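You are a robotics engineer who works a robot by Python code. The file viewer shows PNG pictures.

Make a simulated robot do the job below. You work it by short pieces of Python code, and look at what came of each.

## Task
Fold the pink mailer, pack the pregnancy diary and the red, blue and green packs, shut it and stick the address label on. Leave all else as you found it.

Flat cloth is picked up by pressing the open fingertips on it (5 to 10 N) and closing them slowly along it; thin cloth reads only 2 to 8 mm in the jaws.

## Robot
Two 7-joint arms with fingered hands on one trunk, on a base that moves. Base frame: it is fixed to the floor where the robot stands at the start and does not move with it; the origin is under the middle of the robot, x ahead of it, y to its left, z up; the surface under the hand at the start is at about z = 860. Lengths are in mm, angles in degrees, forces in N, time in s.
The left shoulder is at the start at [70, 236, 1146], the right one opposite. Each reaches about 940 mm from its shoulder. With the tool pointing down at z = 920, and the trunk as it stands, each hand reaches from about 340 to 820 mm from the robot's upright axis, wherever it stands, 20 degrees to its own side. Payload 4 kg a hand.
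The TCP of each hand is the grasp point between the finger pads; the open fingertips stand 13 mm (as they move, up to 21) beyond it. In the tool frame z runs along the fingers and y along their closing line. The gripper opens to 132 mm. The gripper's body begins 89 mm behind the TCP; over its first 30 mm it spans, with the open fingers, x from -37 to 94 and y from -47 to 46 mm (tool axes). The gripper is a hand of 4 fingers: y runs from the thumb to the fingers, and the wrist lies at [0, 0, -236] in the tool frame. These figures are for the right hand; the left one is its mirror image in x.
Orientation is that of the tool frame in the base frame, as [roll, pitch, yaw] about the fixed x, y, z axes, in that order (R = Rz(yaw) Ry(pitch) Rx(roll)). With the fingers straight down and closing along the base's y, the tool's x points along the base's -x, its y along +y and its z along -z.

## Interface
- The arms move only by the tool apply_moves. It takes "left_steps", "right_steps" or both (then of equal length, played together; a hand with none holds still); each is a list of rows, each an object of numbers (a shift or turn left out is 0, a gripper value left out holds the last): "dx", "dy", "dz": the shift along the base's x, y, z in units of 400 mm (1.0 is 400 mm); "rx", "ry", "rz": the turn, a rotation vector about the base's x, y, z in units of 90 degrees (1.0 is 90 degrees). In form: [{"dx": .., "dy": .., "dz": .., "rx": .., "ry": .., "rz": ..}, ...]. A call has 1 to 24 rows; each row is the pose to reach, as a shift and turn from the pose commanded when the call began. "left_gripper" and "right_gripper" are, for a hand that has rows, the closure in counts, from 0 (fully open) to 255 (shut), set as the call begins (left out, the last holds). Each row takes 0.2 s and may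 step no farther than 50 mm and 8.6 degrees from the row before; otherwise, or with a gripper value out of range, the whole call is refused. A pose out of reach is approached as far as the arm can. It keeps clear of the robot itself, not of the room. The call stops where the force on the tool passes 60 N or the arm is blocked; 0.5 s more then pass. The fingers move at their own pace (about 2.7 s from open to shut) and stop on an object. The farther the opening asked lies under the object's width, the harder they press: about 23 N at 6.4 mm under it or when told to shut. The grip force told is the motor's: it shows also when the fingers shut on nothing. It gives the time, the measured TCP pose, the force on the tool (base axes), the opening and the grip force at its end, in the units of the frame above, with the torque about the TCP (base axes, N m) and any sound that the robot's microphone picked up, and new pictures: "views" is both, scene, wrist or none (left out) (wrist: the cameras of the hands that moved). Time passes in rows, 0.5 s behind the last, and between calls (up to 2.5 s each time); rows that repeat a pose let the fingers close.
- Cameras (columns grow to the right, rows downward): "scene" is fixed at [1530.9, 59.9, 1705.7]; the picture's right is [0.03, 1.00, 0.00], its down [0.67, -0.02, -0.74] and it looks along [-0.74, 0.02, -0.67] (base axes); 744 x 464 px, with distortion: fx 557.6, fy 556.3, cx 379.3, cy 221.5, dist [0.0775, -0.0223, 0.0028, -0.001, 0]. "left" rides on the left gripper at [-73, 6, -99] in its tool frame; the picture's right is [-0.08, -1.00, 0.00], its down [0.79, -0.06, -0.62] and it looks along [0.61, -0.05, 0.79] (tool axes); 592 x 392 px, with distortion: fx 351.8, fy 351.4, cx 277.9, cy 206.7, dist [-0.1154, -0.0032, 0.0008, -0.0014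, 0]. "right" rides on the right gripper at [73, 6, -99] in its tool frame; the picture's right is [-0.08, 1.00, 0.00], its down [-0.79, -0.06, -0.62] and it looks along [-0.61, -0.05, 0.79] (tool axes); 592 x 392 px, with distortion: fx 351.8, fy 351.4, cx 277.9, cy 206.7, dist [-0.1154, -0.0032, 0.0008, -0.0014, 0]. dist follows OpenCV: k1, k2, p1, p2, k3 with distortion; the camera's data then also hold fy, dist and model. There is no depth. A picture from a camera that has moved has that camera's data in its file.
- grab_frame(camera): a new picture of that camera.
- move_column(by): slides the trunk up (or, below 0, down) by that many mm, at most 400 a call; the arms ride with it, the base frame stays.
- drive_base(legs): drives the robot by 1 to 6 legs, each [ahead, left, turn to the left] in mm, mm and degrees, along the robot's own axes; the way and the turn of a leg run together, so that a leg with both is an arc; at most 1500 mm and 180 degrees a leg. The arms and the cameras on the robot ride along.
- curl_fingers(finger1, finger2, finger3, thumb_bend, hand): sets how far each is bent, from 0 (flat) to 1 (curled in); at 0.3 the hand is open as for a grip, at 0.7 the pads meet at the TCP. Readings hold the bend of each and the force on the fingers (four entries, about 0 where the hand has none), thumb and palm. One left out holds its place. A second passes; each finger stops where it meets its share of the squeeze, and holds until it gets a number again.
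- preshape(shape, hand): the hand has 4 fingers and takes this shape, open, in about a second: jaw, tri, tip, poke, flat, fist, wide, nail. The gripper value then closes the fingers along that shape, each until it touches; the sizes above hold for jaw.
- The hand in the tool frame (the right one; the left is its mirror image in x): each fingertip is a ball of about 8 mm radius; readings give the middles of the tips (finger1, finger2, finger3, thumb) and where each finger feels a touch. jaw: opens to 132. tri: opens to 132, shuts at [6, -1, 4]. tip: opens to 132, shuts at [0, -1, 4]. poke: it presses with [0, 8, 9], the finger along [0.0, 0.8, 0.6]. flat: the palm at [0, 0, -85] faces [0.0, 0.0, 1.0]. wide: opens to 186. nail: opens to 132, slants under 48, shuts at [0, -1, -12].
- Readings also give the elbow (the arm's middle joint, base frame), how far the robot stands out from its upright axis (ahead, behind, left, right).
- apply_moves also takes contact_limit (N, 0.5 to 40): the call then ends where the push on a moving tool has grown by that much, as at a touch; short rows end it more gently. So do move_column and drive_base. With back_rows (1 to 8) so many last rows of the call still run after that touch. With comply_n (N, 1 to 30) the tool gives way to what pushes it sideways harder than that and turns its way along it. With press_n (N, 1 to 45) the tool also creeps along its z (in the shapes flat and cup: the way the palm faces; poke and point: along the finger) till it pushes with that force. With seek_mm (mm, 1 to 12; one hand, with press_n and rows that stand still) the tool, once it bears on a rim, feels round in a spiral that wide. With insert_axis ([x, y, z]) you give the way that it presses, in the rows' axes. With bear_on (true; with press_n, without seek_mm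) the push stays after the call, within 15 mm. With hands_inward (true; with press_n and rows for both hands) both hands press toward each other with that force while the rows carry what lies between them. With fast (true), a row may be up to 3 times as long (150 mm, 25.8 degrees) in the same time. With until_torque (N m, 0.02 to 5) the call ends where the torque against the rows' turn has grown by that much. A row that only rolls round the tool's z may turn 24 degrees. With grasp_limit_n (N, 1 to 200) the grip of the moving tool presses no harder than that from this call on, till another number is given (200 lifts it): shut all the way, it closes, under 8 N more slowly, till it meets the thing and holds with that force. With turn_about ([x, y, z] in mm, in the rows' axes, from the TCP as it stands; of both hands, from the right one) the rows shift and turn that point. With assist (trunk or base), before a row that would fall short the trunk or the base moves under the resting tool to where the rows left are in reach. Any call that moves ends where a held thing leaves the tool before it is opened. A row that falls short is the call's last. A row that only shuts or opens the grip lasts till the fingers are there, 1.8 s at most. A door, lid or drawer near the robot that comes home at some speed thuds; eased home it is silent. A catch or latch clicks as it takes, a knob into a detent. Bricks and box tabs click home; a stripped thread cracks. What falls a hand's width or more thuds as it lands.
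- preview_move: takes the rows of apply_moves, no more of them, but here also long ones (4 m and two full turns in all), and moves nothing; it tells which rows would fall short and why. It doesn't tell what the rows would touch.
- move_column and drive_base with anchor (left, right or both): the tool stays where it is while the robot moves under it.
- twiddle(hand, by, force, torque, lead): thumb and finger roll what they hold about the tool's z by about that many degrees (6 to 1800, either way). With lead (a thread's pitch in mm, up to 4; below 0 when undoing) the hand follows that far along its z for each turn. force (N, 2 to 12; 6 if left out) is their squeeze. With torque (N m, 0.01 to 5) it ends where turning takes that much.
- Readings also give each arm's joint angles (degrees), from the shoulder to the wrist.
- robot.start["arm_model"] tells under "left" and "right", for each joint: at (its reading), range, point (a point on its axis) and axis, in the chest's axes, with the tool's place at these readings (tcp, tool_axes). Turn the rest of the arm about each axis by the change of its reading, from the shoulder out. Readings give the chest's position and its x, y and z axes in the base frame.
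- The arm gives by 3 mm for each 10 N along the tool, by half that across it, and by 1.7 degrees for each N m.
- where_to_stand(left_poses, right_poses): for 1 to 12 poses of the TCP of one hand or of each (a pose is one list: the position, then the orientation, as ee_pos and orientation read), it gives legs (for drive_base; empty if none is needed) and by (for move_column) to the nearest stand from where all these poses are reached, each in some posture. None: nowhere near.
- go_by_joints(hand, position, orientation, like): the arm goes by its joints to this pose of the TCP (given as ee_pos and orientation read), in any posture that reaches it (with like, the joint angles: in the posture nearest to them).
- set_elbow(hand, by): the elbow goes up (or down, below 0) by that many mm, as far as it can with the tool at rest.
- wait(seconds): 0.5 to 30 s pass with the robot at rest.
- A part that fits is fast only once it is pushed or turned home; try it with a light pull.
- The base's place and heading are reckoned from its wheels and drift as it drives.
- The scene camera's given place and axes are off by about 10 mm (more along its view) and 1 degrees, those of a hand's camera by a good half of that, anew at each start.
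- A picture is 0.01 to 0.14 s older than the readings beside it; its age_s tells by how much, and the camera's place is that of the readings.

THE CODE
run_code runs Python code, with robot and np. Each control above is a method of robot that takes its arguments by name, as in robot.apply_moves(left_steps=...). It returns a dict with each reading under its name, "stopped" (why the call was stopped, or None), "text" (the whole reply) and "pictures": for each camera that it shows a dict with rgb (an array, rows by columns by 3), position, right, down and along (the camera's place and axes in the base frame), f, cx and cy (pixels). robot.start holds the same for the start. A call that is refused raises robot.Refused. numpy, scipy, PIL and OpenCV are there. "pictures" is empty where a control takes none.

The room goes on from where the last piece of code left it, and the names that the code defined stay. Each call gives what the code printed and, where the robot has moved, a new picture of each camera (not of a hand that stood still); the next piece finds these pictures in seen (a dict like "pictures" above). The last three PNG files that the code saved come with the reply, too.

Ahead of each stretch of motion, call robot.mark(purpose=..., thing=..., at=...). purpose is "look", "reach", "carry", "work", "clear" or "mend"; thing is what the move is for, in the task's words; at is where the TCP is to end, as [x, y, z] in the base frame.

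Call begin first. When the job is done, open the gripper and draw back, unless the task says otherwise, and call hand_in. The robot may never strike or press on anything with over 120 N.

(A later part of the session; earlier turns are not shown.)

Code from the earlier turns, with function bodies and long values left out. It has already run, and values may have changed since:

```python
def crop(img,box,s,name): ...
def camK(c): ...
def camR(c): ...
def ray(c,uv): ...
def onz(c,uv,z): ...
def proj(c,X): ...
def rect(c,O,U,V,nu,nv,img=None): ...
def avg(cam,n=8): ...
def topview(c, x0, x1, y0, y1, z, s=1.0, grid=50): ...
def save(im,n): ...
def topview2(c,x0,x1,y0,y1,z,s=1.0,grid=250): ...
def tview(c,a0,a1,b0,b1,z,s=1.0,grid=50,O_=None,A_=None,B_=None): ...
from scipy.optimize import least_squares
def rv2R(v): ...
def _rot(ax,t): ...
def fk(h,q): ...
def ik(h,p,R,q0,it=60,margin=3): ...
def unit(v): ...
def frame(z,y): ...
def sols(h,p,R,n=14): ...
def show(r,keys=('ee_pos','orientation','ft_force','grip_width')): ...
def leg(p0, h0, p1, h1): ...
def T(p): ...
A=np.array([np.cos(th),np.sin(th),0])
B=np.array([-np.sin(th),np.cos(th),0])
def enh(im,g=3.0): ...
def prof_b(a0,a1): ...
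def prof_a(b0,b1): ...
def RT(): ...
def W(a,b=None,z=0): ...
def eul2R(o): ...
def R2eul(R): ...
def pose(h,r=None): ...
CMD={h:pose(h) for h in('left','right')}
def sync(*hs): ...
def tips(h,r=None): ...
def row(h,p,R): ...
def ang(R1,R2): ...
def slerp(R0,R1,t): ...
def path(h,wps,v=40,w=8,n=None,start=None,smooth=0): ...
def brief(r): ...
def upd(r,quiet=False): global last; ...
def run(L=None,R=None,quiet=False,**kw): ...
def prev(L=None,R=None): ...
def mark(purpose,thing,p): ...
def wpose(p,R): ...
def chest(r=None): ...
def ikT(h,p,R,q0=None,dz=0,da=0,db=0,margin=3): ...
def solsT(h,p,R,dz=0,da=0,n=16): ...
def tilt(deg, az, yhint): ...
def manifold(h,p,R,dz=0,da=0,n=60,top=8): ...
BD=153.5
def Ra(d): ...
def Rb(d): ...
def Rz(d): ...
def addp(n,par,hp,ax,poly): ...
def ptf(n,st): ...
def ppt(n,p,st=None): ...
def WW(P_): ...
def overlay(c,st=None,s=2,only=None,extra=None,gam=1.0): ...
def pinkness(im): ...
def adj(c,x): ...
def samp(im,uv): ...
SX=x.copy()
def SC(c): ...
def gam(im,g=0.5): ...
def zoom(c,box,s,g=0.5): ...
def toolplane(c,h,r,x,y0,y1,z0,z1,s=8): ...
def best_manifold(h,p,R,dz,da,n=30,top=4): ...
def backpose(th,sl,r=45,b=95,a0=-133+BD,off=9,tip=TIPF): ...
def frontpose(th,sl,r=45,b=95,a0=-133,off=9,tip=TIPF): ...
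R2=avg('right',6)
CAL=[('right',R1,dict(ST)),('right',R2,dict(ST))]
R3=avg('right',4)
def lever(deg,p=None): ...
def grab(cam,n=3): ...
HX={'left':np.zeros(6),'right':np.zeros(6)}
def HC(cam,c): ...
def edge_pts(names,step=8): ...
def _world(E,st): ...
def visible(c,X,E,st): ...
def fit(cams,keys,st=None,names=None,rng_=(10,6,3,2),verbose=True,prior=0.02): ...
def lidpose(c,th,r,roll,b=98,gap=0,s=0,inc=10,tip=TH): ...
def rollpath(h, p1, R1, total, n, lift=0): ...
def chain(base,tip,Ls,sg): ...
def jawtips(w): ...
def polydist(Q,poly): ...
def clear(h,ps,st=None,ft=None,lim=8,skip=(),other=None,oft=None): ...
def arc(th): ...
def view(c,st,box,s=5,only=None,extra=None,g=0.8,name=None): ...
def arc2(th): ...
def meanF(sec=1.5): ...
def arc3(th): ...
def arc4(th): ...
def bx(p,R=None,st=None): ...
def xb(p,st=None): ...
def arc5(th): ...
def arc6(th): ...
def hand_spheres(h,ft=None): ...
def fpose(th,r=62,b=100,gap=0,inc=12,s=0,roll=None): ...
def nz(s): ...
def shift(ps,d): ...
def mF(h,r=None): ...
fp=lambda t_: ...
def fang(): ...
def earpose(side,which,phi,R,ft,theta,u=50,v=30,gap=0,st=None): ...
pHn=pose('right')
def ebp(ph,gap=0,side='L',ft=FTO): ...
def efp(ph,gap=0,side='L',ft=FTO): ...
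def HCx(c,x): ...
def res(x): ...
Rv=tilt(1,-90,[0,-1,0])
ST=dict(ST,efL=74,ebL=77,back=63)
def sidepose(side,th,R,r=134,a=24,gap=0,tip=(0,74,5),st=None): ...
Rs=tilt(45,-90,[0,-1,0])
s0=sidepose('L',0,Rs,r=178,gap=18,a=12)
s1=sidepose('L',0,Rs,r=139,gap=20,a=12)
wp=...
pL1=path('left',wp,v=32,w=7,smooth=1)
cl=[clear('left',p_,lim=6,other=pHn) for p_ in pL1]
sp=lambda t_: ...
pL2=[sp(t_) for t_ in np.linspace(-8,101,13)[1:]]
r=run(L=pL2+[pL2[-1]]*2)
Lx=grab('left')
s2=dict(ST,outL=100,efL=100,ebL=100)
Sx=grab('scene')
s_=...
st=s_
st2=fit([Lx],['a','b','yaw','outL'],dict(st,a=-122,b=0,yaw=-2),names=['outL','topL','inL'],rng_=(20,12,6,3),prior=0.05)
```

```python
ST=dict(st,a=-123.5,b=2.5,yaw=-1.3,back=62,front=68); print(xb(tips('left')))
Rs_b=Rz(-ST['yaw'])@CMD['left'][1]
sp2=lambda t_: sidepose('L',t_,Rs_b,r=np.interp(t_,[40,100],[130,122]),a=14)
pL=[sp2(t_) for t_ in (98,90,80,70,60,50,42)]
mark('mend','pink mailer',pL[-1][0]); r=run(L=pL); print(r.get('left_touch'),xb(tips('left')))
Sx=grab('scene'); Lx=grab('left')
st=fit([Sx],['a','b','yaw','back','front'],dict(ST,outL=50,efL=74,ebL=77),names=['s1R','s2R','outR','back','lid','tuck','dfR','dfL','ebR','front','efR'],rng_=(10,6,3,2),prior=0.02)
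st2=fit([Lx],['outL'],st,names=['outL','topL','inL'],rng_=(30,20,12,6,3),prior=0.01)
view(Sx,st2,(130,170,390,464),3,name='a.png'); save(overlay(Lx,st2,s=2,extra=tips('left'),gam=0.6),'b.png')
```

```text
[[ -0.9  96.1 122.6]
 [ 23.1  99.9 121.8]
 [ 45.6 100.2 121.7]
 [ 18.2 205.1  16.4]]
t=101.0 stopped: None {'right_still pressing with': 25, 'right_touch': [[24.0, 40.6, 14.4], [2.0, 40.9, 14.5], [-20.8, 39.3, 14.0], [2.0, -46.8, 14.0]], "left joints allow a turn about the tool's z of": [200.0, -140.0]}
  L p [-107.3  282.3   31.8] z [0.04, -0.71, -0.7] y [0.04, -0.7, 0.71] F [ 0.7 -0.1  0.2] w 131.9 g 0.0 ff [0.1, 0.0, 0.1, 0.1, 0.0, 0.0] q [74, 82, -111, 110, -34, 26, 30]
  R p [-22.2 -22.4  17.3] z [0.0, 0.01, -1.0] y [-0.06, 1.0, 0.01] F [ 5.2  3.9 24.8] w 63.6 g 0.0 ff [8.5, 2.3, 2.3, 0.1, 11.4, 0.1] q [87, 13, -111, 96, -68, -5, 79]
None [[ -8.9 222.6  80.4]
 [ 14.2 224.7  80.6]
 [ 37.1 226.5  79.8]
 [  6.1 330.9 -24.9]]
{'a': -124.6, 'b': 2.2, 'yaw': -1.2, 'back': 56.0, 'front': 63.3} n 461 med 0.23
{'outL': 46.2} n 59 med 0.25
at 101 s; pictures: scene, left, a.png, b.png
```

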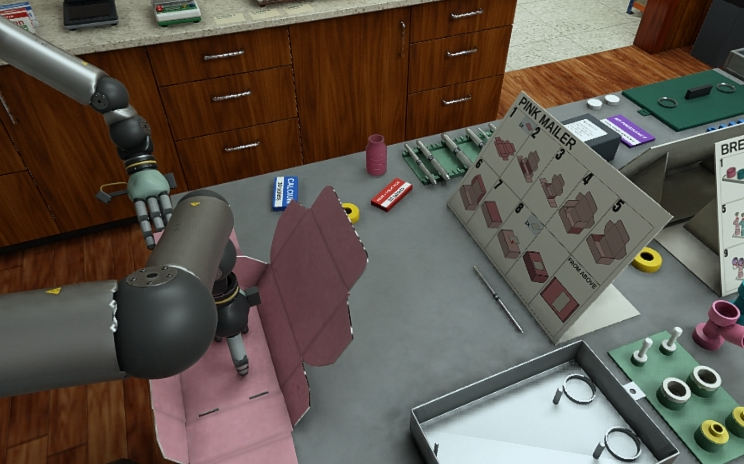

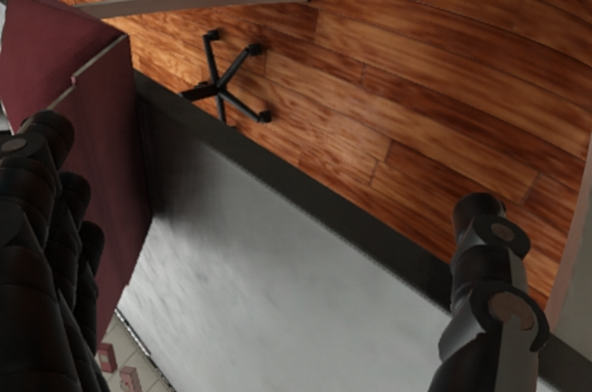

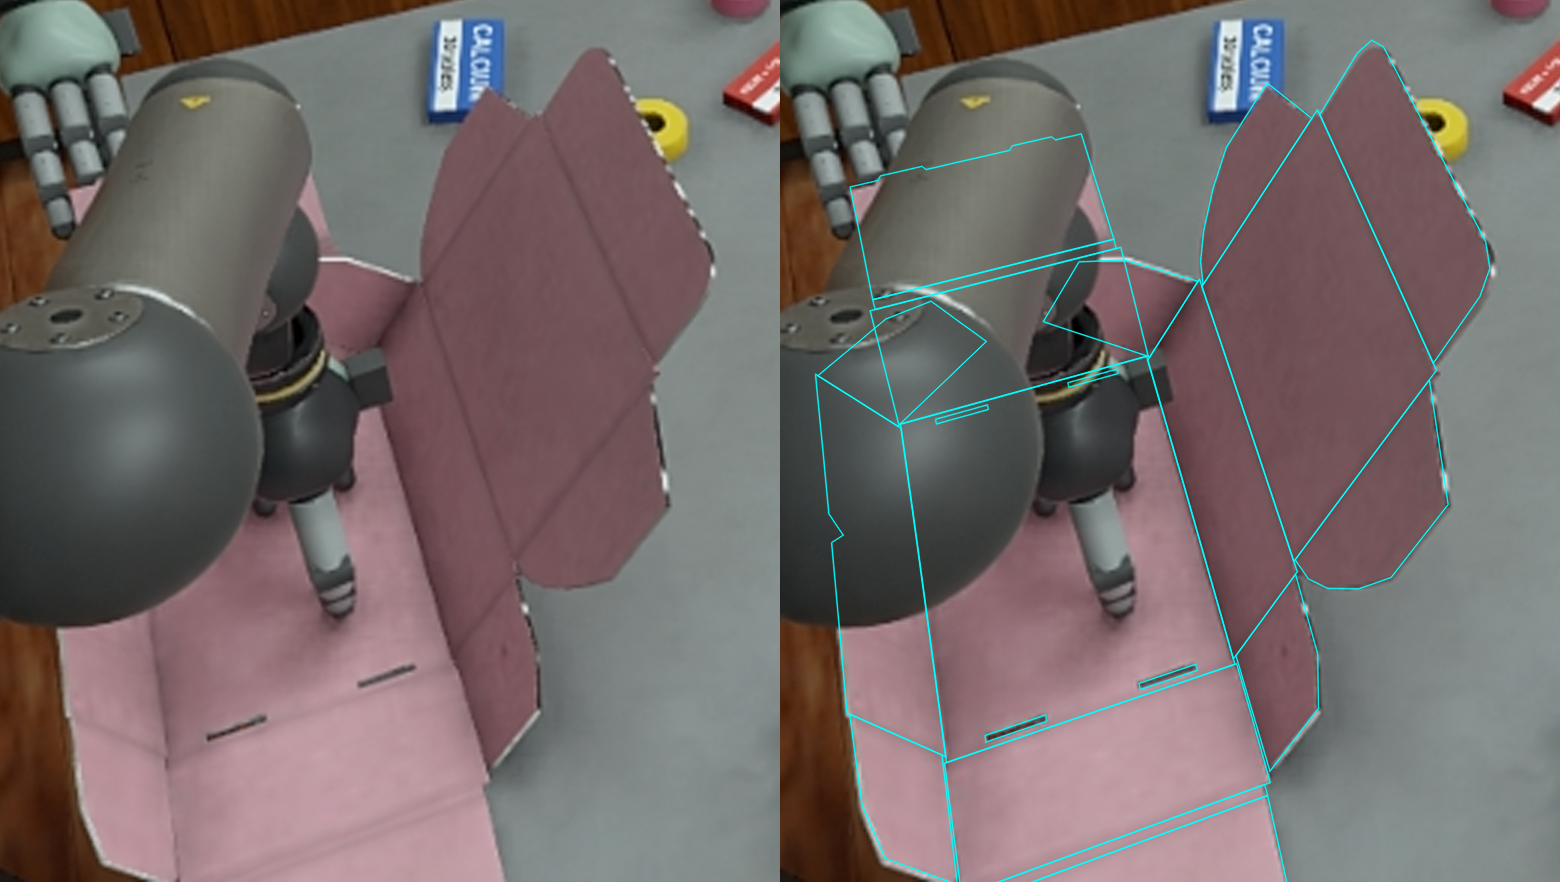

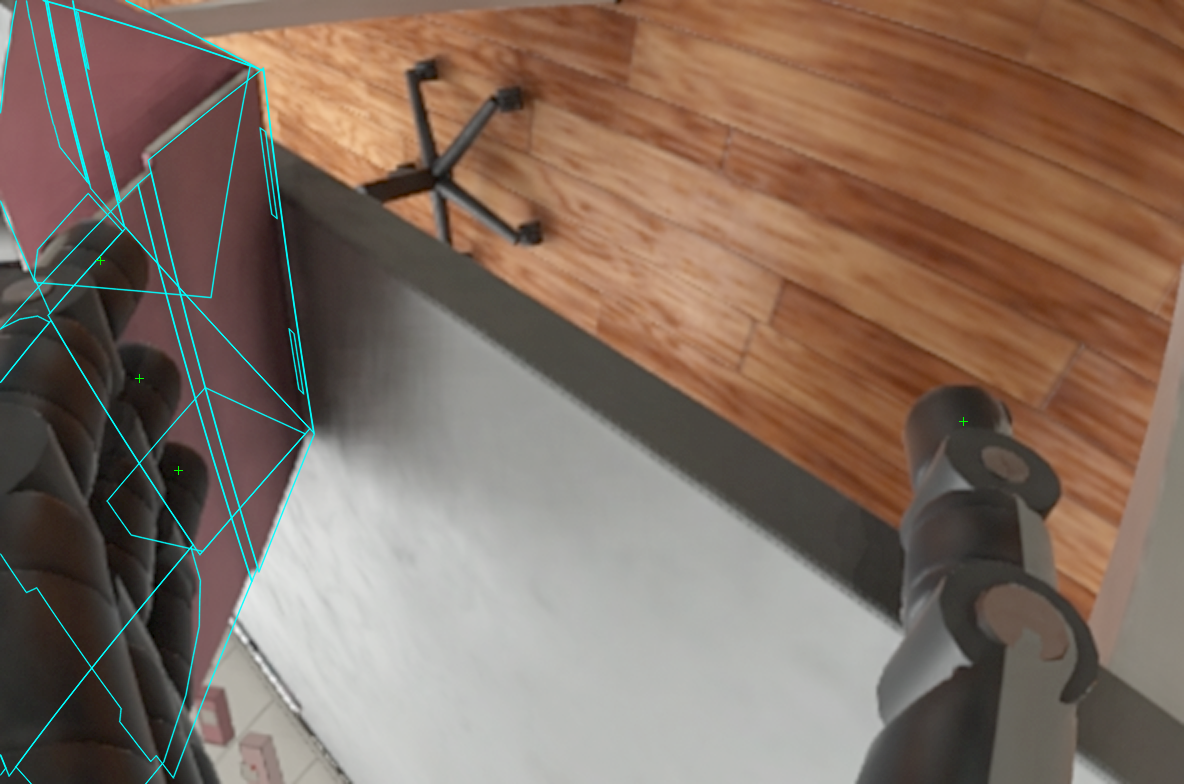

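```python
ST=dict(st2,a=-124,b=1.5,yaw=-1.25,outL=46,efL=74,ebL=77)
FTR=[[23,74,5],[0,74,5],[-23,74,5],[0,-76,4]]
def efR(ph,gap=0):
    R=tilt(np.interp(ph,[0,30,80,150],[24,20,4,2]),90,[0,1,0])
    return earpose('R','f',ph,R,FTR,np.interp(ph,[0,40,100,158],[63,71,70,63]),v=np.interp(ph,[0,40],[37,33]),gap=gap,u=52)
def ebR(ph,gap=0):
    return earpose('R','b',ph,tilt(1,90,[0,1,0]),FTR,np.interp(ph,[0,40,100,158],[56,65,64,57]),v=np.interp(ph,[0,40],[40,32]),gap=gap,u=52)
RL=tilt(0,0,[0,-1,0]); pLh=bx([80,42,26],RL)
sync('right'); cR=CMD['right']
pL=path('left',[(CMD['left'][0]+[10,40,45],CMD['left'][1]),bx([45,315,150],tilt(25,-90,[0,-1,0])),bx([72,200,165],tilt(6,-90,[0,-1,0])),bx([80,70,130],RL),bx([80,42,80],RL),pLh],v=36,w=7,smooth=2)
es=efR(0,gap=22)
pR=path('right',[(cR[0]+[-5,-4,50],cR[1]),(cR[0]+[-20,-40,105],cR[1]),bx([20,-190,115],tilt(10,90,[0,1,0])),bx([-75,-240,75],es[1]),es],n=len(pL),smooth=2)
print(len(pL))
for i,(l_,r_) in enumerate(zip(pL,pR)):
    wl=max(60,132-10*(i+1)); wr=min(132,63+10*(i+1))
    print(i,xb(l_[0]).round(),clear('left',l_,ft=jawtips(wl),lim=10,other=r_,oft=jawtips(wr)),'|',xb(r_[0]).round(),clear('right',r_,ft=jawtips(wr),lim=10))
prev(L=pL,R=pR)
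```

```text
15
0 [ 16. 300.  59.]  | [ 99. -26.  47.] 
1 [ 23. 313.  84.]  | [ 94. -35.  74.] 
2 [ 30. 316. 109.]  | [ 88. -49.  98.] 
3 [ 39. 311. 130.]  | [ 79. -69. 113.] 
4 [ 47. 296. 146.]  | [ 68. -93. 119.] 
5 [ 55. 269. 155.]  | [  55. -120.  119.] 
6 [ 63. 236. 159.]  | [  41. -146.  117.] 
7 [ 69. 202. 160.]  | [  26. -171.  114.] 
8 [ 74. 168. 155.]  | [   7. -192.  108.] 
9 [ 76. 134. 147.]  | [ -16. -208.  100.] 
10 [ 78. 101. 136.]  | [ -40. -221.   89.] 
11 [ 79.  74. 118.]  | [ -59. -232.   74.] 
12 [80. 55. 93.]  | [ -68. -237.   52.] efR/f3.tip:9.6
13 [80. 46. 61.]  | [ -70. -239.   25.] efR/f3:7.2
14 [80. 42. 26.] base/f1.tip:8.9 base/f2.tip:8.9 base/f3.tip:8.9 base/thumb.tip:9.0 | [ -68. -239.   -5.] efR/f3:9.1
every row is in reach
left fingertips at the last pose, as now bent (base frame): [[956.0, -196.0, 880.0], [948.0, -175.0, 880.0], [940.0, -153.0, 880.0], [807.0, -225.0, 881.0]]
right fingertips at the last pose, as now bent (base frame): [[1170.0, -283.0, 855.0], [1162.0, -261.0, 855.0], [1156.0, -239.0, 854.0], [1233.0, -236.0, 823.0]]
at 101 s; pictures: scene
```

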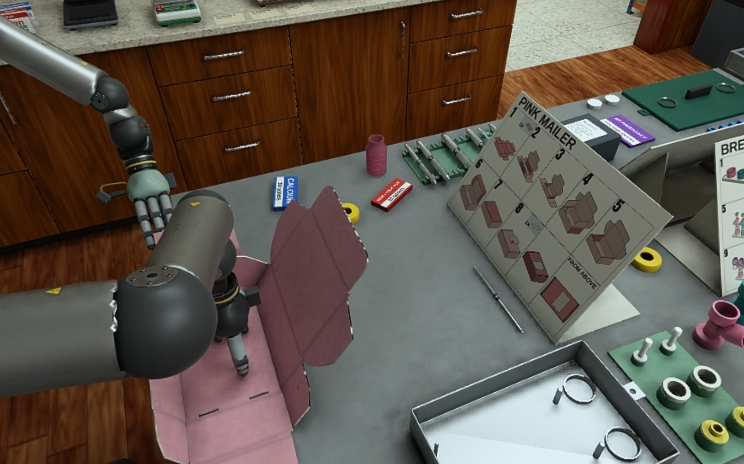

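```python
pR=[shift(p_,[0,0,7]) for p_ in pR]
mark('reach','pink mailer',pLh[0])
r=run(L=pL,R=pR,left_gripper=139,right_gripper=0); assert not r['stopped']
sync(); p0=CMD['left'][0]
mark('work','pink mailer',[p0[0],p0[1],16])
r=run(L=[([p0[0],p0[1],min(p0[2],19)],pLh[1])]*4,press_n=15,bear_on=True)
print(xb(tips('left')),xb(tips('right')))
Sx=grab('scene'); Lx=grab('left'); Rx=grab('right')
st=fit([Sx],['a','b','yaw','back'],ST,names=['s1R','s2R','outR','back','lid','tuck','dfR','dfL','ebR','inL','outL'],rng_=(10,6,3,2),prior=0.02)
view(Sx,st,(130,170,390,464),3,name='a.png'); save(overlay(Rx,st,s=2,extra=tips('right'),gam=0.6),'b.png')
```

```text
t=105.3 stopped: None {"left joints allow a turn about the tool's z of": [270.0, -90.0], "right joints allow a turn about the tool's z of": [130.0, -210.0]}
  L p [-41.2  43.4  24.1] z [-0.0, -0.0, -1.0] y [-0.02, -1.0, 0.0] F [ 0.1 -0.9 -0.7] w 59.7 g 0.1 ff [0.0, 0.0, 0.0, 0.0, 0.0, 0.1] q [92, 15, -116, 103, -64, -4, 86]
  R p [-201.6 -240.1   -7.9] z [0.0, 0.4, -0.92] y [0.02, 0.92, 0.4] F [-0.1  0.   0.4] w 132.1 g 0.1 ff [0.0, 0.1, 0.1, 0.1, 0.0, 0.0] q [78, 79, -122, 131, -39, -11, 39]
t=106.6 stopped: None {'left_mean force': [0.02, -1.99, 17.0], 'left_still pressing with': 15, 'left_touch': [[-23.2, 37.8, 13.6], [0.1, 38.5, 14.7], [21.7, 37.8, 14.0], [0.0, -43.8, 14.4]], 'right_mean force': [-0.15, -0.31, 0.06], "left joints allow a turn about the tool's z of": [270.0, -90.0]}
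  L p [-41.2  41.8  17. ] z [-0.0, -0.01, -1.0] y [-0.03, -1.0, 0.01] F [-2.7  1.  18.5] w 59.3 g 0.1 ff [4.6, 5.6, 4.3, 0.0, 3.8, 0.0] q [91, 14, -117, 102, -64, -4, 85]
  R p [-201.5 -238.4   -8.5] z [0.0, 0.4, -0.92] y [0.02, 0.92, 0.4] F [ 0.4 -0.1 -0.1] w 132.1 g 0.1 ff [0.0, 0.1, 0.0, 0.0, 0.1, 0.1] q [78, 78, -122, 131, -39, -11, 40]
[[ 58.8   5.5  11.1]
 [ 81.6   4.1  12.2]
 [105.3   4.8  11.6]
 [ 82.2  82.2  12.9]] [[ -95.8 -171.7   17.1]
 [ -71.8 -171.4   16.8]
 [ -49.5 -171.6   16.1]
 [ -72.  -308.8  -42.5]]
{'a': -126.5, 'b': 1.0, 'yaw': -1.1, 'back': 55.7} n 464 med 0.23
at 107 s; pictures: scene, right, left, a.png, b.png
```

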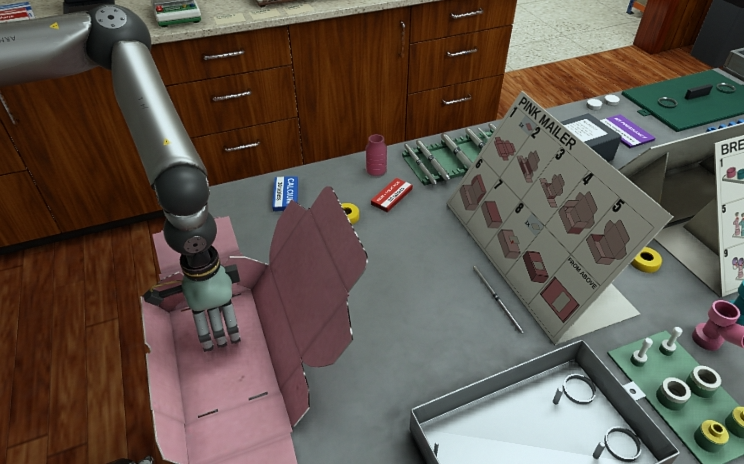

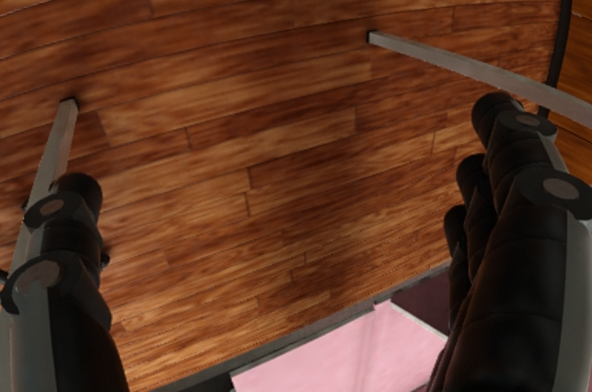

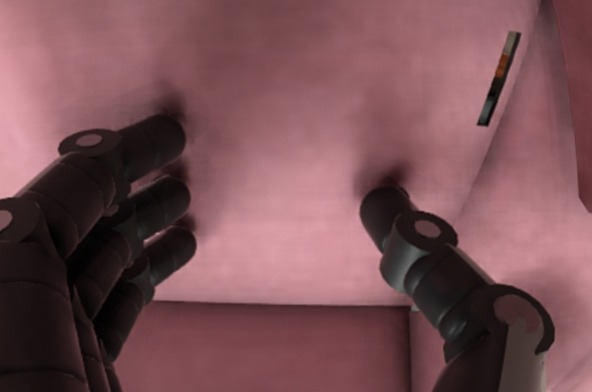

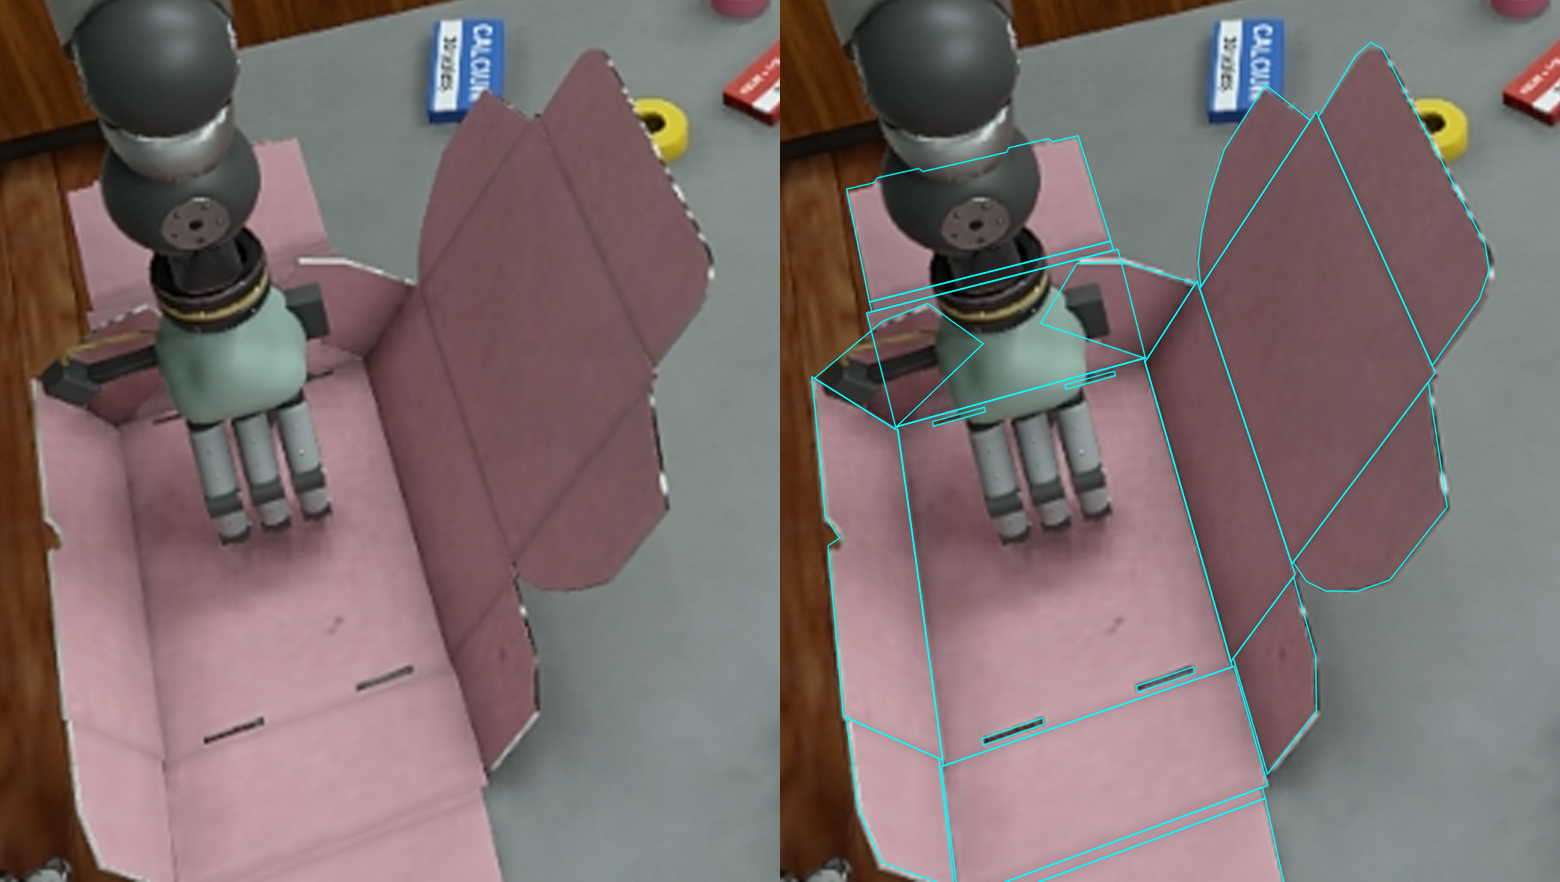

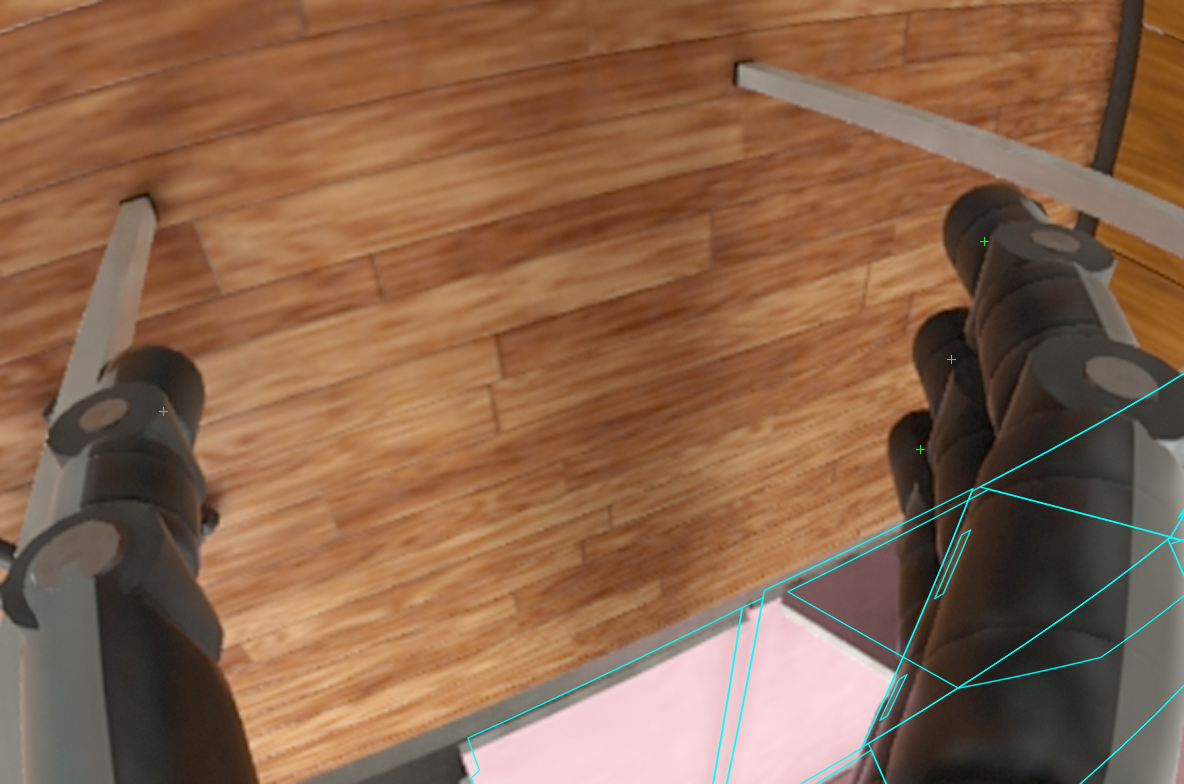

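```python
ST=dict(st,a=-126,b=0.5); pLn=pose('left'); CAL.append(('right',Rx,dict(ST)))
pR=path('right',[shift(efR(0,gap=10),[0,0,0])]+[efR(p_) for p_ in np.linspace(5,158,16)],v=15,w=6)
bad=False
for ph in(0,20,40,60,90,120,158):
    c=clear('right',efR(ph),dict(ST,efR=ph,front=np.interp(ph,[0,40,100,158],[63,71,70,63])),lim=8,other=pLn); print(ph,c); bad|=('table' in c or 'other' in c)
for ph in(0,20,40,60,90,120,158):
    print(ph,clear('right',ebR(ph),dict(ST,efR=80,ebR=ph,back=np.interp(ph,[0,40,100,158],[56,65,64,57])),lim=8,other=pLn))
assert not bad; pv=prev(R=pR); assert 'every row' in pv['text']
mark('work','pink mailer',pR[-1][0]); r=run(R=pR+[pR[-1]]*2); print(mF('right'),xb(tips('right')))
Rx=grab('right'); save(overlay(Rx,dict(ST,efR=155),s=2,extra=tips('right'),gam=0.6),'b.png')
```

```text
0 efR/f3:-9.8 efR/f3.tip:0.4
20 efR/f3:-4.3 efR/f3.tip:0.4
40 efR/f3:0.2 efR/f3.tip:0.3
60 efR/f3.tip:0.3 efR/f3:0.9
90 efR/f2.tip:-0.3 efR/f1.tip:-0.2 efR/f3.tip:0.2 efR/f1:1.0 efR/f2:1.1 efR/f3:2.2
120 efR/f1.tip:-0.3 efR/f1:2.3
158 efR/f1.tip:-0.3 efR/f1:3.7
0 ebR/f1:-9.1 ebR/f1.tip:-0.5 ebR/f2:6.4
20 ebR/f1:-9.3 ebR/f1.tip:-0.6 ebR/f2:7.9
40 ebR/f1:-7.1 ebR/f1.tip:-0.5
60 ebR/f1:-3.3 ebR/f1.tip:-0.4 ebR/f2:7.9
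90 ebR/f2.tip:-0.3 ebR/f1.tip:-0.2 ebR/f3.tip:0.2 ebR/f2:0.7 ebR/f3:1.2 ebR/f1:1.5
120 ebR/f3.tip:0.2 ebR/f3:3.3
158 ebR/f3.tip:0.1 ebR/f3:5.0
every row is in reach
right fingertips at the last pose, as now bent (base frame): [[1012.0, -230.0, 903.0], [1004.0, -208.0, 903.0], [996.0, -187.0, 903.0], [1144.0, -157.0, 899.0]]
t=111.0 stopped: None {'left_mean force': [0.95, -1.39, 14.39], 'left_still pressing with': 15, 'left_touch': [[-23.3, 37.7, 13.9], [-0.1, 37.7, 14.3], [23.3, 39.9, 14.7], [-0.9, -44.8, 14.4]], 'right_mean force': [-0.11, 0.19, 0.26], 'right_touch': [[27.9, 80.2, 11.1], None, None, None], "right joints allow a turn about the tool's z of": [90.0, -260.0]}
  L p [-41.2  41.2  17.7] z [0.0, -0.01, -1.0] y [-0.03, -1.0, 0.01] F [-2.7 -1.1 14. ] w 60.3 g 0.0 ff [3.6, 3.5, 5.5, 0.0, 0.8, 0.0] q [92, 14, -116, 103, -64, -4, 85]
  R p [ -96.3 -147.1   45.4] z [0.0, 0.04, -1.0] y [0.02, 1.0, 0.04] F [0.5 0.5 0.3] w 131.3 g 0.1 ff [0.6, 0.0, 0.0, 0.0, 0.0, 0.1] q [91, 37, -112, 124, -70, -11, 85]
[0.2 0.  0.3] [[  10.   -74.1   42.4]
 [  32.6  -73.4   42.2]
 [  55.3  -73.    43.1]
 [  32.8 -222.    38.2]]
at 111 s; pictures: scene, right, b.png
```

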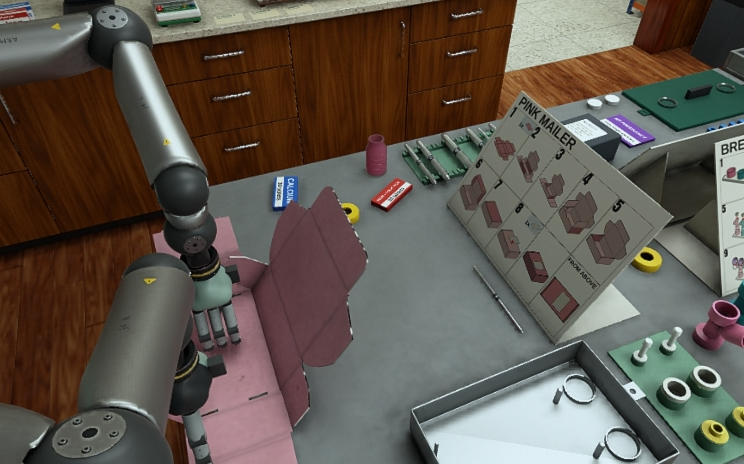

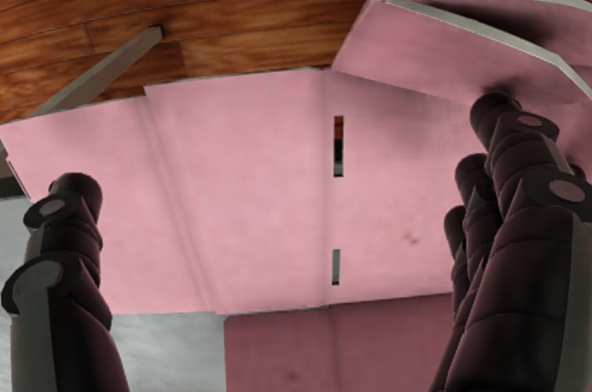

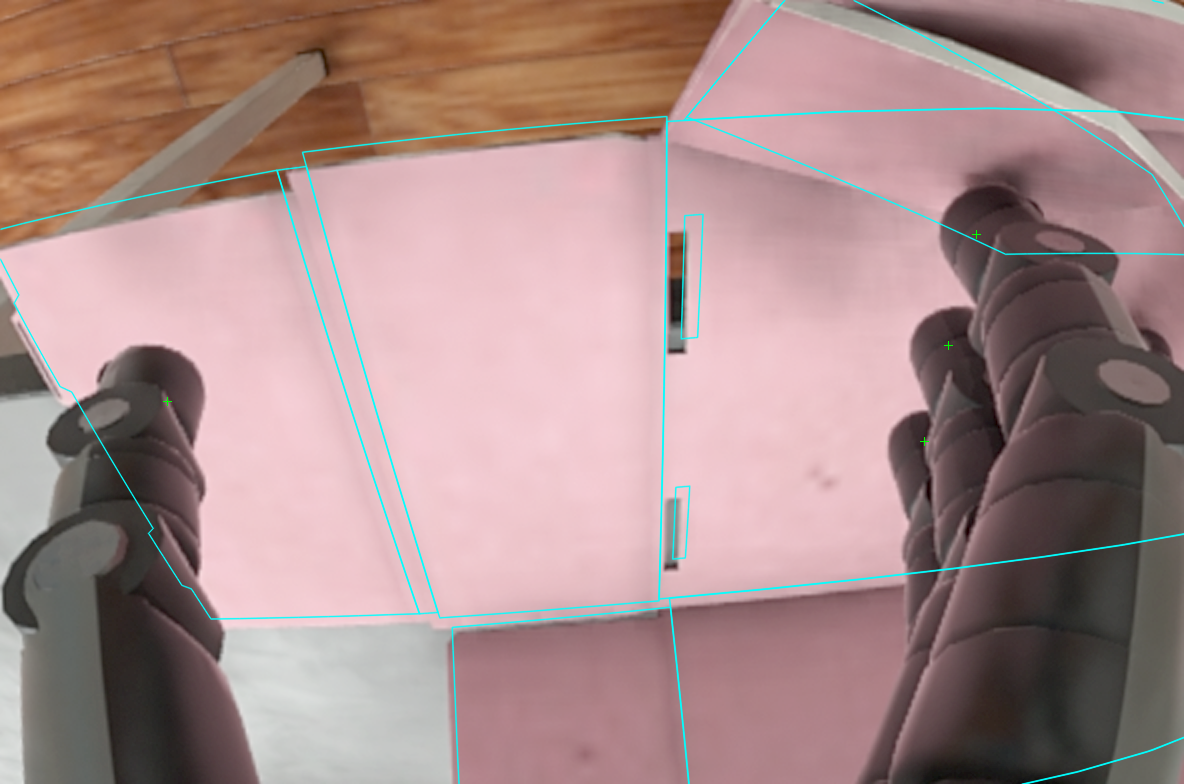

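```python
CAL.append(('right',Rx,dict(ST)))
s0=fit([R2],['a','b','yaw'],dict(a=3,b=1,yaw=0,z=2.5),rng_=(4,3,2))
P0=np.array([[0,117,1],[0,-117,1],[377,110,1],[377,-110,1],[5.5,273,1],[148,273,1],[5.5,-273,1],[148,-273,1],[BD,0,1]]); uv0=proj(R2,WW(ppt('base',P0,s0)))
o3=[((588,620),(52,114.5)),((691,615),(20.5,114.5)),((336,628),(133.5,114.5)),((434,625),(102,114.5))]
o4=[((669,233),(20.5,-116.5)),((686,232),(20.5,-112.5)),((668,353),(52,-116.5)),((686,352),(52,-112.5)),((667,499),(102,-116.5)),((680,499),(102,-112.5)),((664,570),(133.5,-116.5)),((677,569),(133.5,-112.5)),((287,172),(-1,-194.3)),((434,628),(154.5,-194.3))]
silR=[(3,(204,388)),(3,(196,363)),(3,(178,349)),(3,(155,346)),(3,(130,351)),(0,(941,230)),(0,(948,205)),(0,(968,189)),(0,(995,185)),(1,(911,350)),(1,(918,325)),(1,(935,312)),(1,(955,308)),(2,(889,448)),(2,(895,425)),(2,(912,412))]
pT,RT_=pose('right'); tipw=WW(pT+np.array([[23.2,74.2,5.0],[0.2,74.1,5.0],[-23,73.9,5],[0.0,-75.7,3.9]])@RT_.T)
def res(x):
    out=[]; s2=dict(ST,a=ST['a']+x[6],b=ST['b']+x[7],z=2.5+x[8]); s3=dict(s0,a=s0['a']+x[11],b=s0['b']+x[12],yaw=s0['yaw']+x[13],z=2.5+x[8])
    for uv,p in o4: out+=list(proj(HCx(Rx,x),WW(ppt('base',[[p[0],p[1],1.0]],s2)))[0]-(np.array(uv)+0.5)/2+0.5)
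    for uv,p in o3: out+=list(proj(HCx(R3,x),WW(ppt('base',[[p[0],p[1],1.0]],s3)))[0]-(np.array(uv)+0.5)/2+0.5)
    out+=list((proj(HCx(R2,x),WW(ppt('base',P0,s3)))-uv0).ravel())
    cc=HCx(Rx,x)
    for i,uv in silR:
        d=ray(cc,(np.array(uv)+0.5)/2-0.5)[0]; w=tipw[i]-cc['position']; out.append((np.linalg.norm(w-d*(w@d))-(x[10] if i==3 else x[9]))*1.5)
    return np.r_[out,x[:3]/6,x[3:6]/12,x[6:9]/np.array([3,3,1]),(x[9]-8.2)/0.5,(x[10]-9)/0.5,x[11:13]/5,x[13]/0.5]
sol=least_squares(res,np.r_[np.zeros(9),8.5,9.5,0,0,0],loss='soft_l1'); print(sol.x,np.round(sol.fun,1))
Rv=tilt(1,90,[0,1,0]); bs=shift(ebR(0,gap=24),[0,0,4])
wp=[bx([60,-175,50],Rv),bx([90,-210,50],Rv),bx([132,-282,46],Rv),bx([175,-296,44],Rv),bx([236,-290,38],Rv),bs]
pR1=path('right',wp,v=30,w=6,smooth=1)
print([clear('right',p_,dict(ST,efR=80),lim=5) for p_ in pR1])
pR2=path('right',[ebR(p_) for p_ in np.linspace(0,158,16)],start=pR1[-1],v=14,w=6); prev(R=pR1+pR2[::2])
```

```text
{'a': 2.4, 'b': 1.3, 'yaw': -0.1} n 915 med 0.3
[  3.3   0.9   1.1   2.9 -13.1  -2.3   4.2  -2.4  -0.3   6.9   9.8  -1.3  -5.6  -0.1] [ 0.1 -0.3  0.7 -0.5  0.1  0.4 -0.8  0.2 -0.6  0.4 -0.2 -0.1  0.1  0.2 -0.1  0.2  1.  -0.2 -0.4 -0.6  0.8  0.   0.  -0.  -0.1  0.1 -1.3  0.5 -0.7 -0.2 -0.4
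 -0.1  0.2  0.5  0.1 -0.  -0.1 -0.3  0.3  0.2  0.4 -0.2  0.4 -0.4 -0.3 -0.  -1.3  0.3  0.9  0.5  0.7  0.   0.  -0.2 -0.1  0.7  0.3 -0.2 -0.4 -0.2 -0.6 -0.6
  0.6  0.1  0.2  0.2 -1.1 -0.2  1.4 -0.8 -0.3 -2.6  1.6 -0.3 -1.1 -0.3]
['', 'efR/f1:-3.2 efR/f1.tip:1.0', 'efR/f1.tip:4.3', '', '', '', '', '', '', '', 'ebR/f1:4.8']
every row is in reach
right fingertips at the last pose, as now bent (base frame): [[993.0, -150.0, 908.0], [984.0, -128.0, 907.0], [977.0, -107.0, 908.0], [1124.0, -78.0, 907.0]]
at 111 s; pictures: scene
```

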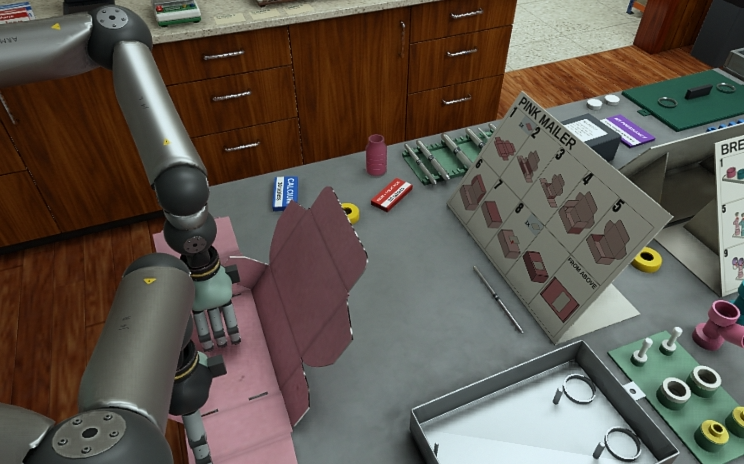

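```python
HX['right']=sol.x[:6].copy(); SX[:3]+=-3*B+1*A; ST=dict(ST,a=-124,b=-2)
mark('reach','pink mailer',bs[0]); r=run(R=pR1,quiet=True); assert not r['stopped']
pR2=path('right',[ebR(p_) for p_ in np.linspace(0,158,16)],v=14,w=6)
mark('work','pink mailer',pR2[-1][0]); r=run(R=pR2+[pR2[-1]]*2); print(mF('right'),xb(tips('right')))
Rx=grab('right'); Sx=grab('scene'); Lx=grab('left')
s2=dict(ST,efR=80,ebR=158)
st=fit([Rx],['a','b','yaw'],s2,names=['s1R','s2R','outR','inR'],rng_=(8,5,3,2),prior=0.05)
st3=fit([Lx],['a','b'],s2,names=['s1L','base'],rng_=(8,5,3,2),prior=0.05)
st4=fit([Sx],['a','b','yaw','back'],s2,names=['back','lid','tuck','dfR','dfL','inL','outL'],rng_=(10,6,3,2),prior=0.02)
save(overlay(Rx,st,s=2,extra=tips('right'),gam=0.6),'b.png'); save(overlay(Lx,st,s=2,extra=tips('left'),gam=0.6),'a.png')
```

```text
t=117.5 stopped: None {'left_mean force': [1.49, -1.43, 14.78], 'left_still pressing with': 15, 'left_touch': [[-22.6, 39.0, 14.2], None, [22.8, 39.4, 13.6], [-1.1, -42.6, 14.0]], 'right_mean force': [0.16, -0.06, 0.46], 'right_touch': [None, None, [-27.5, 82.1, 11.2], None], "right joints allow a turn about the tool's z of": [100.0, -250.0]}
  L p [-40.8  41.3  16.8] z [0.0, -0.01, -1.0] y [-0.03, -1.0, 0.01] F [-0.5 -1.9 14.7] w 59.1 g 0.0 ff [3.9, 0.1, 5.5, 0.0, 5.5, 0.0] q [92, 14, -116, 103, -64, -4, 85]
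  R p [  -2.9 -150.7   46. ] z [0.0, 0.02, -1.0] y [0.02, 1.0, 0.02] F [-0.6  0.2 -0.4] w 131.7 g 0.1 ff [0.0, 0.1, 0.6, 0.0, 0.0, 0.0] q [92, 33, -111, 105, -69, -4, 72]
[-0.1 -0.1  0.5] [[ 101.2  -72.7   41.9]
 [ 124.2  -72.8   41.2]
 [ 146.6  -71.6   41.9]
 [ 124.1 -221.4   40.4]]
{'a': -119.7, 'b': 1.0, 'yaw': -1.6} n 43 med 0.24
{'a': -124.7, 'b': 0.1} n 35 med 0.25
{'a': -125.5, 'b': -3.1, 'yaw': -1.1, 'back': 54.8} n 316 med 0.23
at 118 s; pictures: scene, right, b.png, a.png
```

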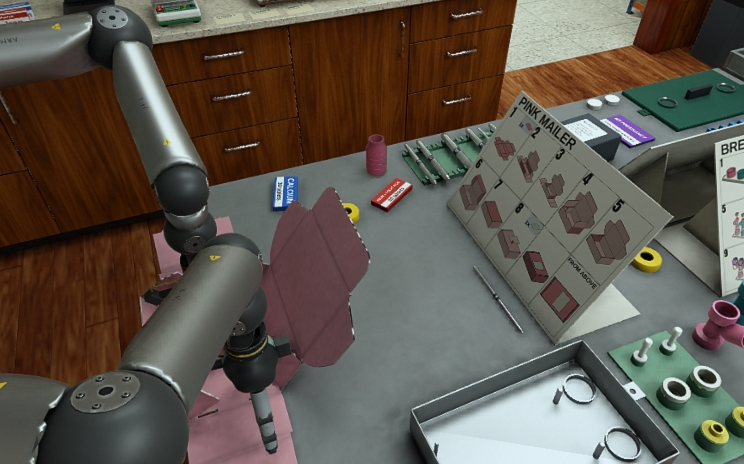

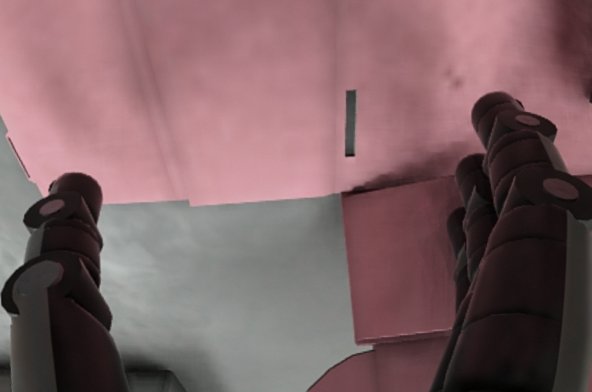

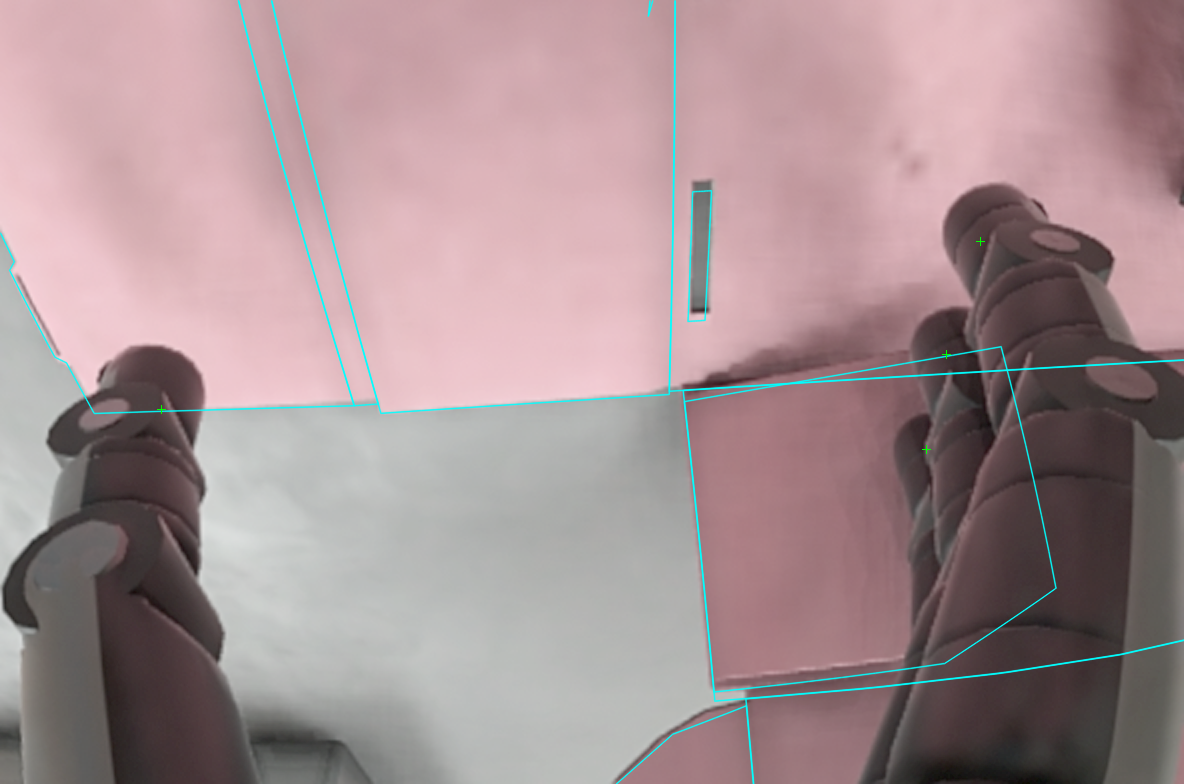

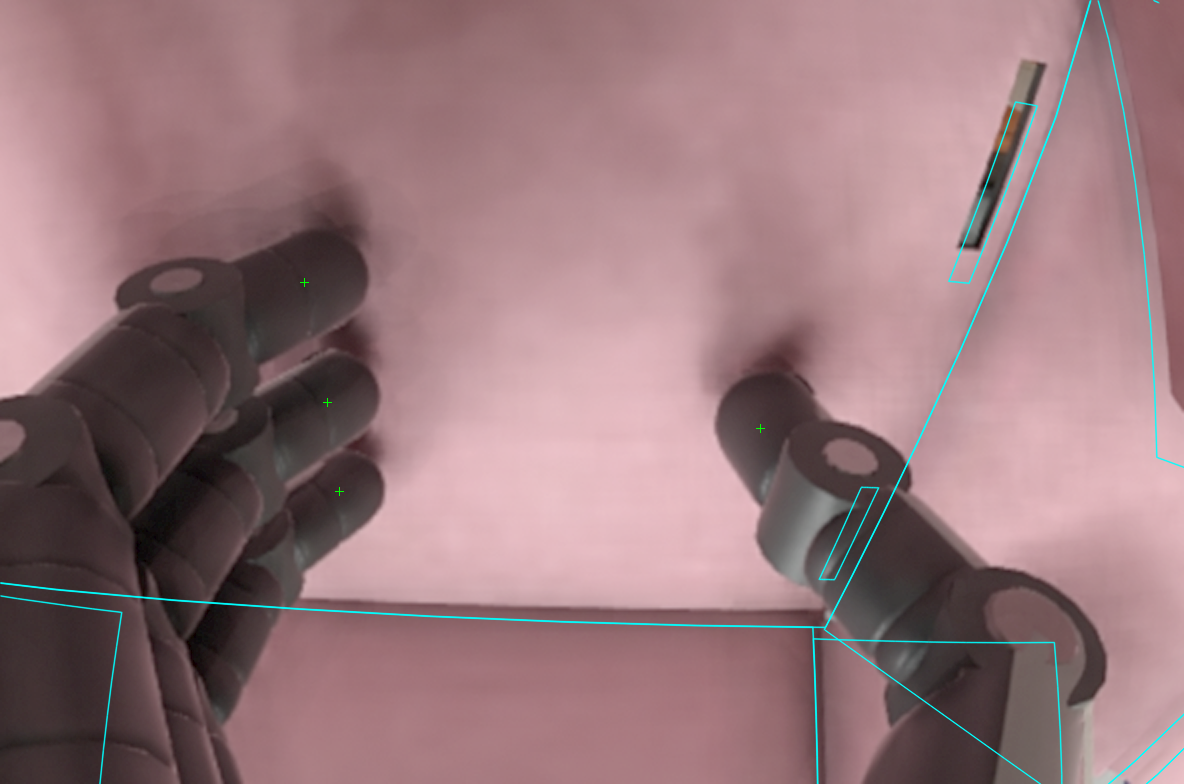

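```python
SX[:3]+=2*B
ST=dict(ST,a=-124.5,b=0,yaw=-1.2,efR=80,ebR=80,back=55,front=63); STR=dict(ST,a=-122)
def Rstr(slope=24,yaw=0,roll=0):
    s,u=np.radians(slope),np.radians(yaw)
    return frame([-np.sin(u)*np.cos(s),np.cos(u)*np.cos(s),-np.sin(s)],[1,0,0])@Rz(roll)
FTW=[[23,102,-13],[0,102,-13],[-23,102,-13],[0,-103,-14]]
def strad(f1,slope=24,yaw=0,roll=0,ft=FTW):
    R=Rstr(slope,yaw,roll); return bx(np.array(f1,float)-R@np.array(ft[0],float),R,STR)
pre=strad([215,-165,62],yaw=10)
print(xb(pre[0],STR), (pre[0]+np.array(FTW)@pre[1].T))
Rv=CMD['right'][1]
wp=[bx([108,-195,50],Rv,STR),bx([100,-245,75],slerp(Rv,pre[1],0.2),STR),bx([105,-215,90],slerp(Rv,pre[1],0.65),STR),pre]
pR=path('right',wp,v=30,w=8,smooth=1); print(len(pR))
for p_ in pR: print(xb(p_[0],STR).round(),clear('right',p_,STR,ft=FTR,lim=8))
print(clear('right',pre,STR,ft=FTW,lim=20))
prev(R=pR+[strad([208,-106,52],yaw=10),strad([163,-110,52],yaw=-3)])
```

```text
[ 112.2 -177.5   42.4] [[  89.5 -169.5   62. ]
 [  89.3 -178.9   41. ]
 [  89.1 -188.4   20.1]
 [-113.5 -205.2   54.8]]
15
[ 114. -175.   50.] ebR/f3:3.0
[ 108. -199.   54.] ebR/f2:-8.4 ebR/f3.tip:-8.1 ebR/f3:-8.0 ebR/f2.tip:-6.7 ebR/f1.tip:1.8 ebR/f1:5.7
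[ 104. -219.   62.] ebR/f2.tip:7.2
[ 102. -234.   70.] 
[ 101. -240.   76.] 
[ 101. -237.   79.] 
[ 102. -232.   82.] 
[ 103. -227.   84.] 
[ 104. -222.   86.] 
[ 105. -217.   87.] 
[ 106. -210.   83.] 
[ 107. -202.   74.] 
[ 109. -194.   63.] 
[ 111. -186.   53.] 
[ 112. -178.   42.] table/f3.tip:4.5 table/f3:8.0
table/f3.tip:10.0 table/f3:13.2 dfR/f1.tip:17.9
every row is in reach
right fingertips at the last pose, as now bent (base frame): [[987.0, -101.0, 902.0], [995.0, -98.0, 881.0], [1005.0, -93.0, 861.0], [1041.0, -240.0, 879.0]]
at 118 s; pictures: scene
```

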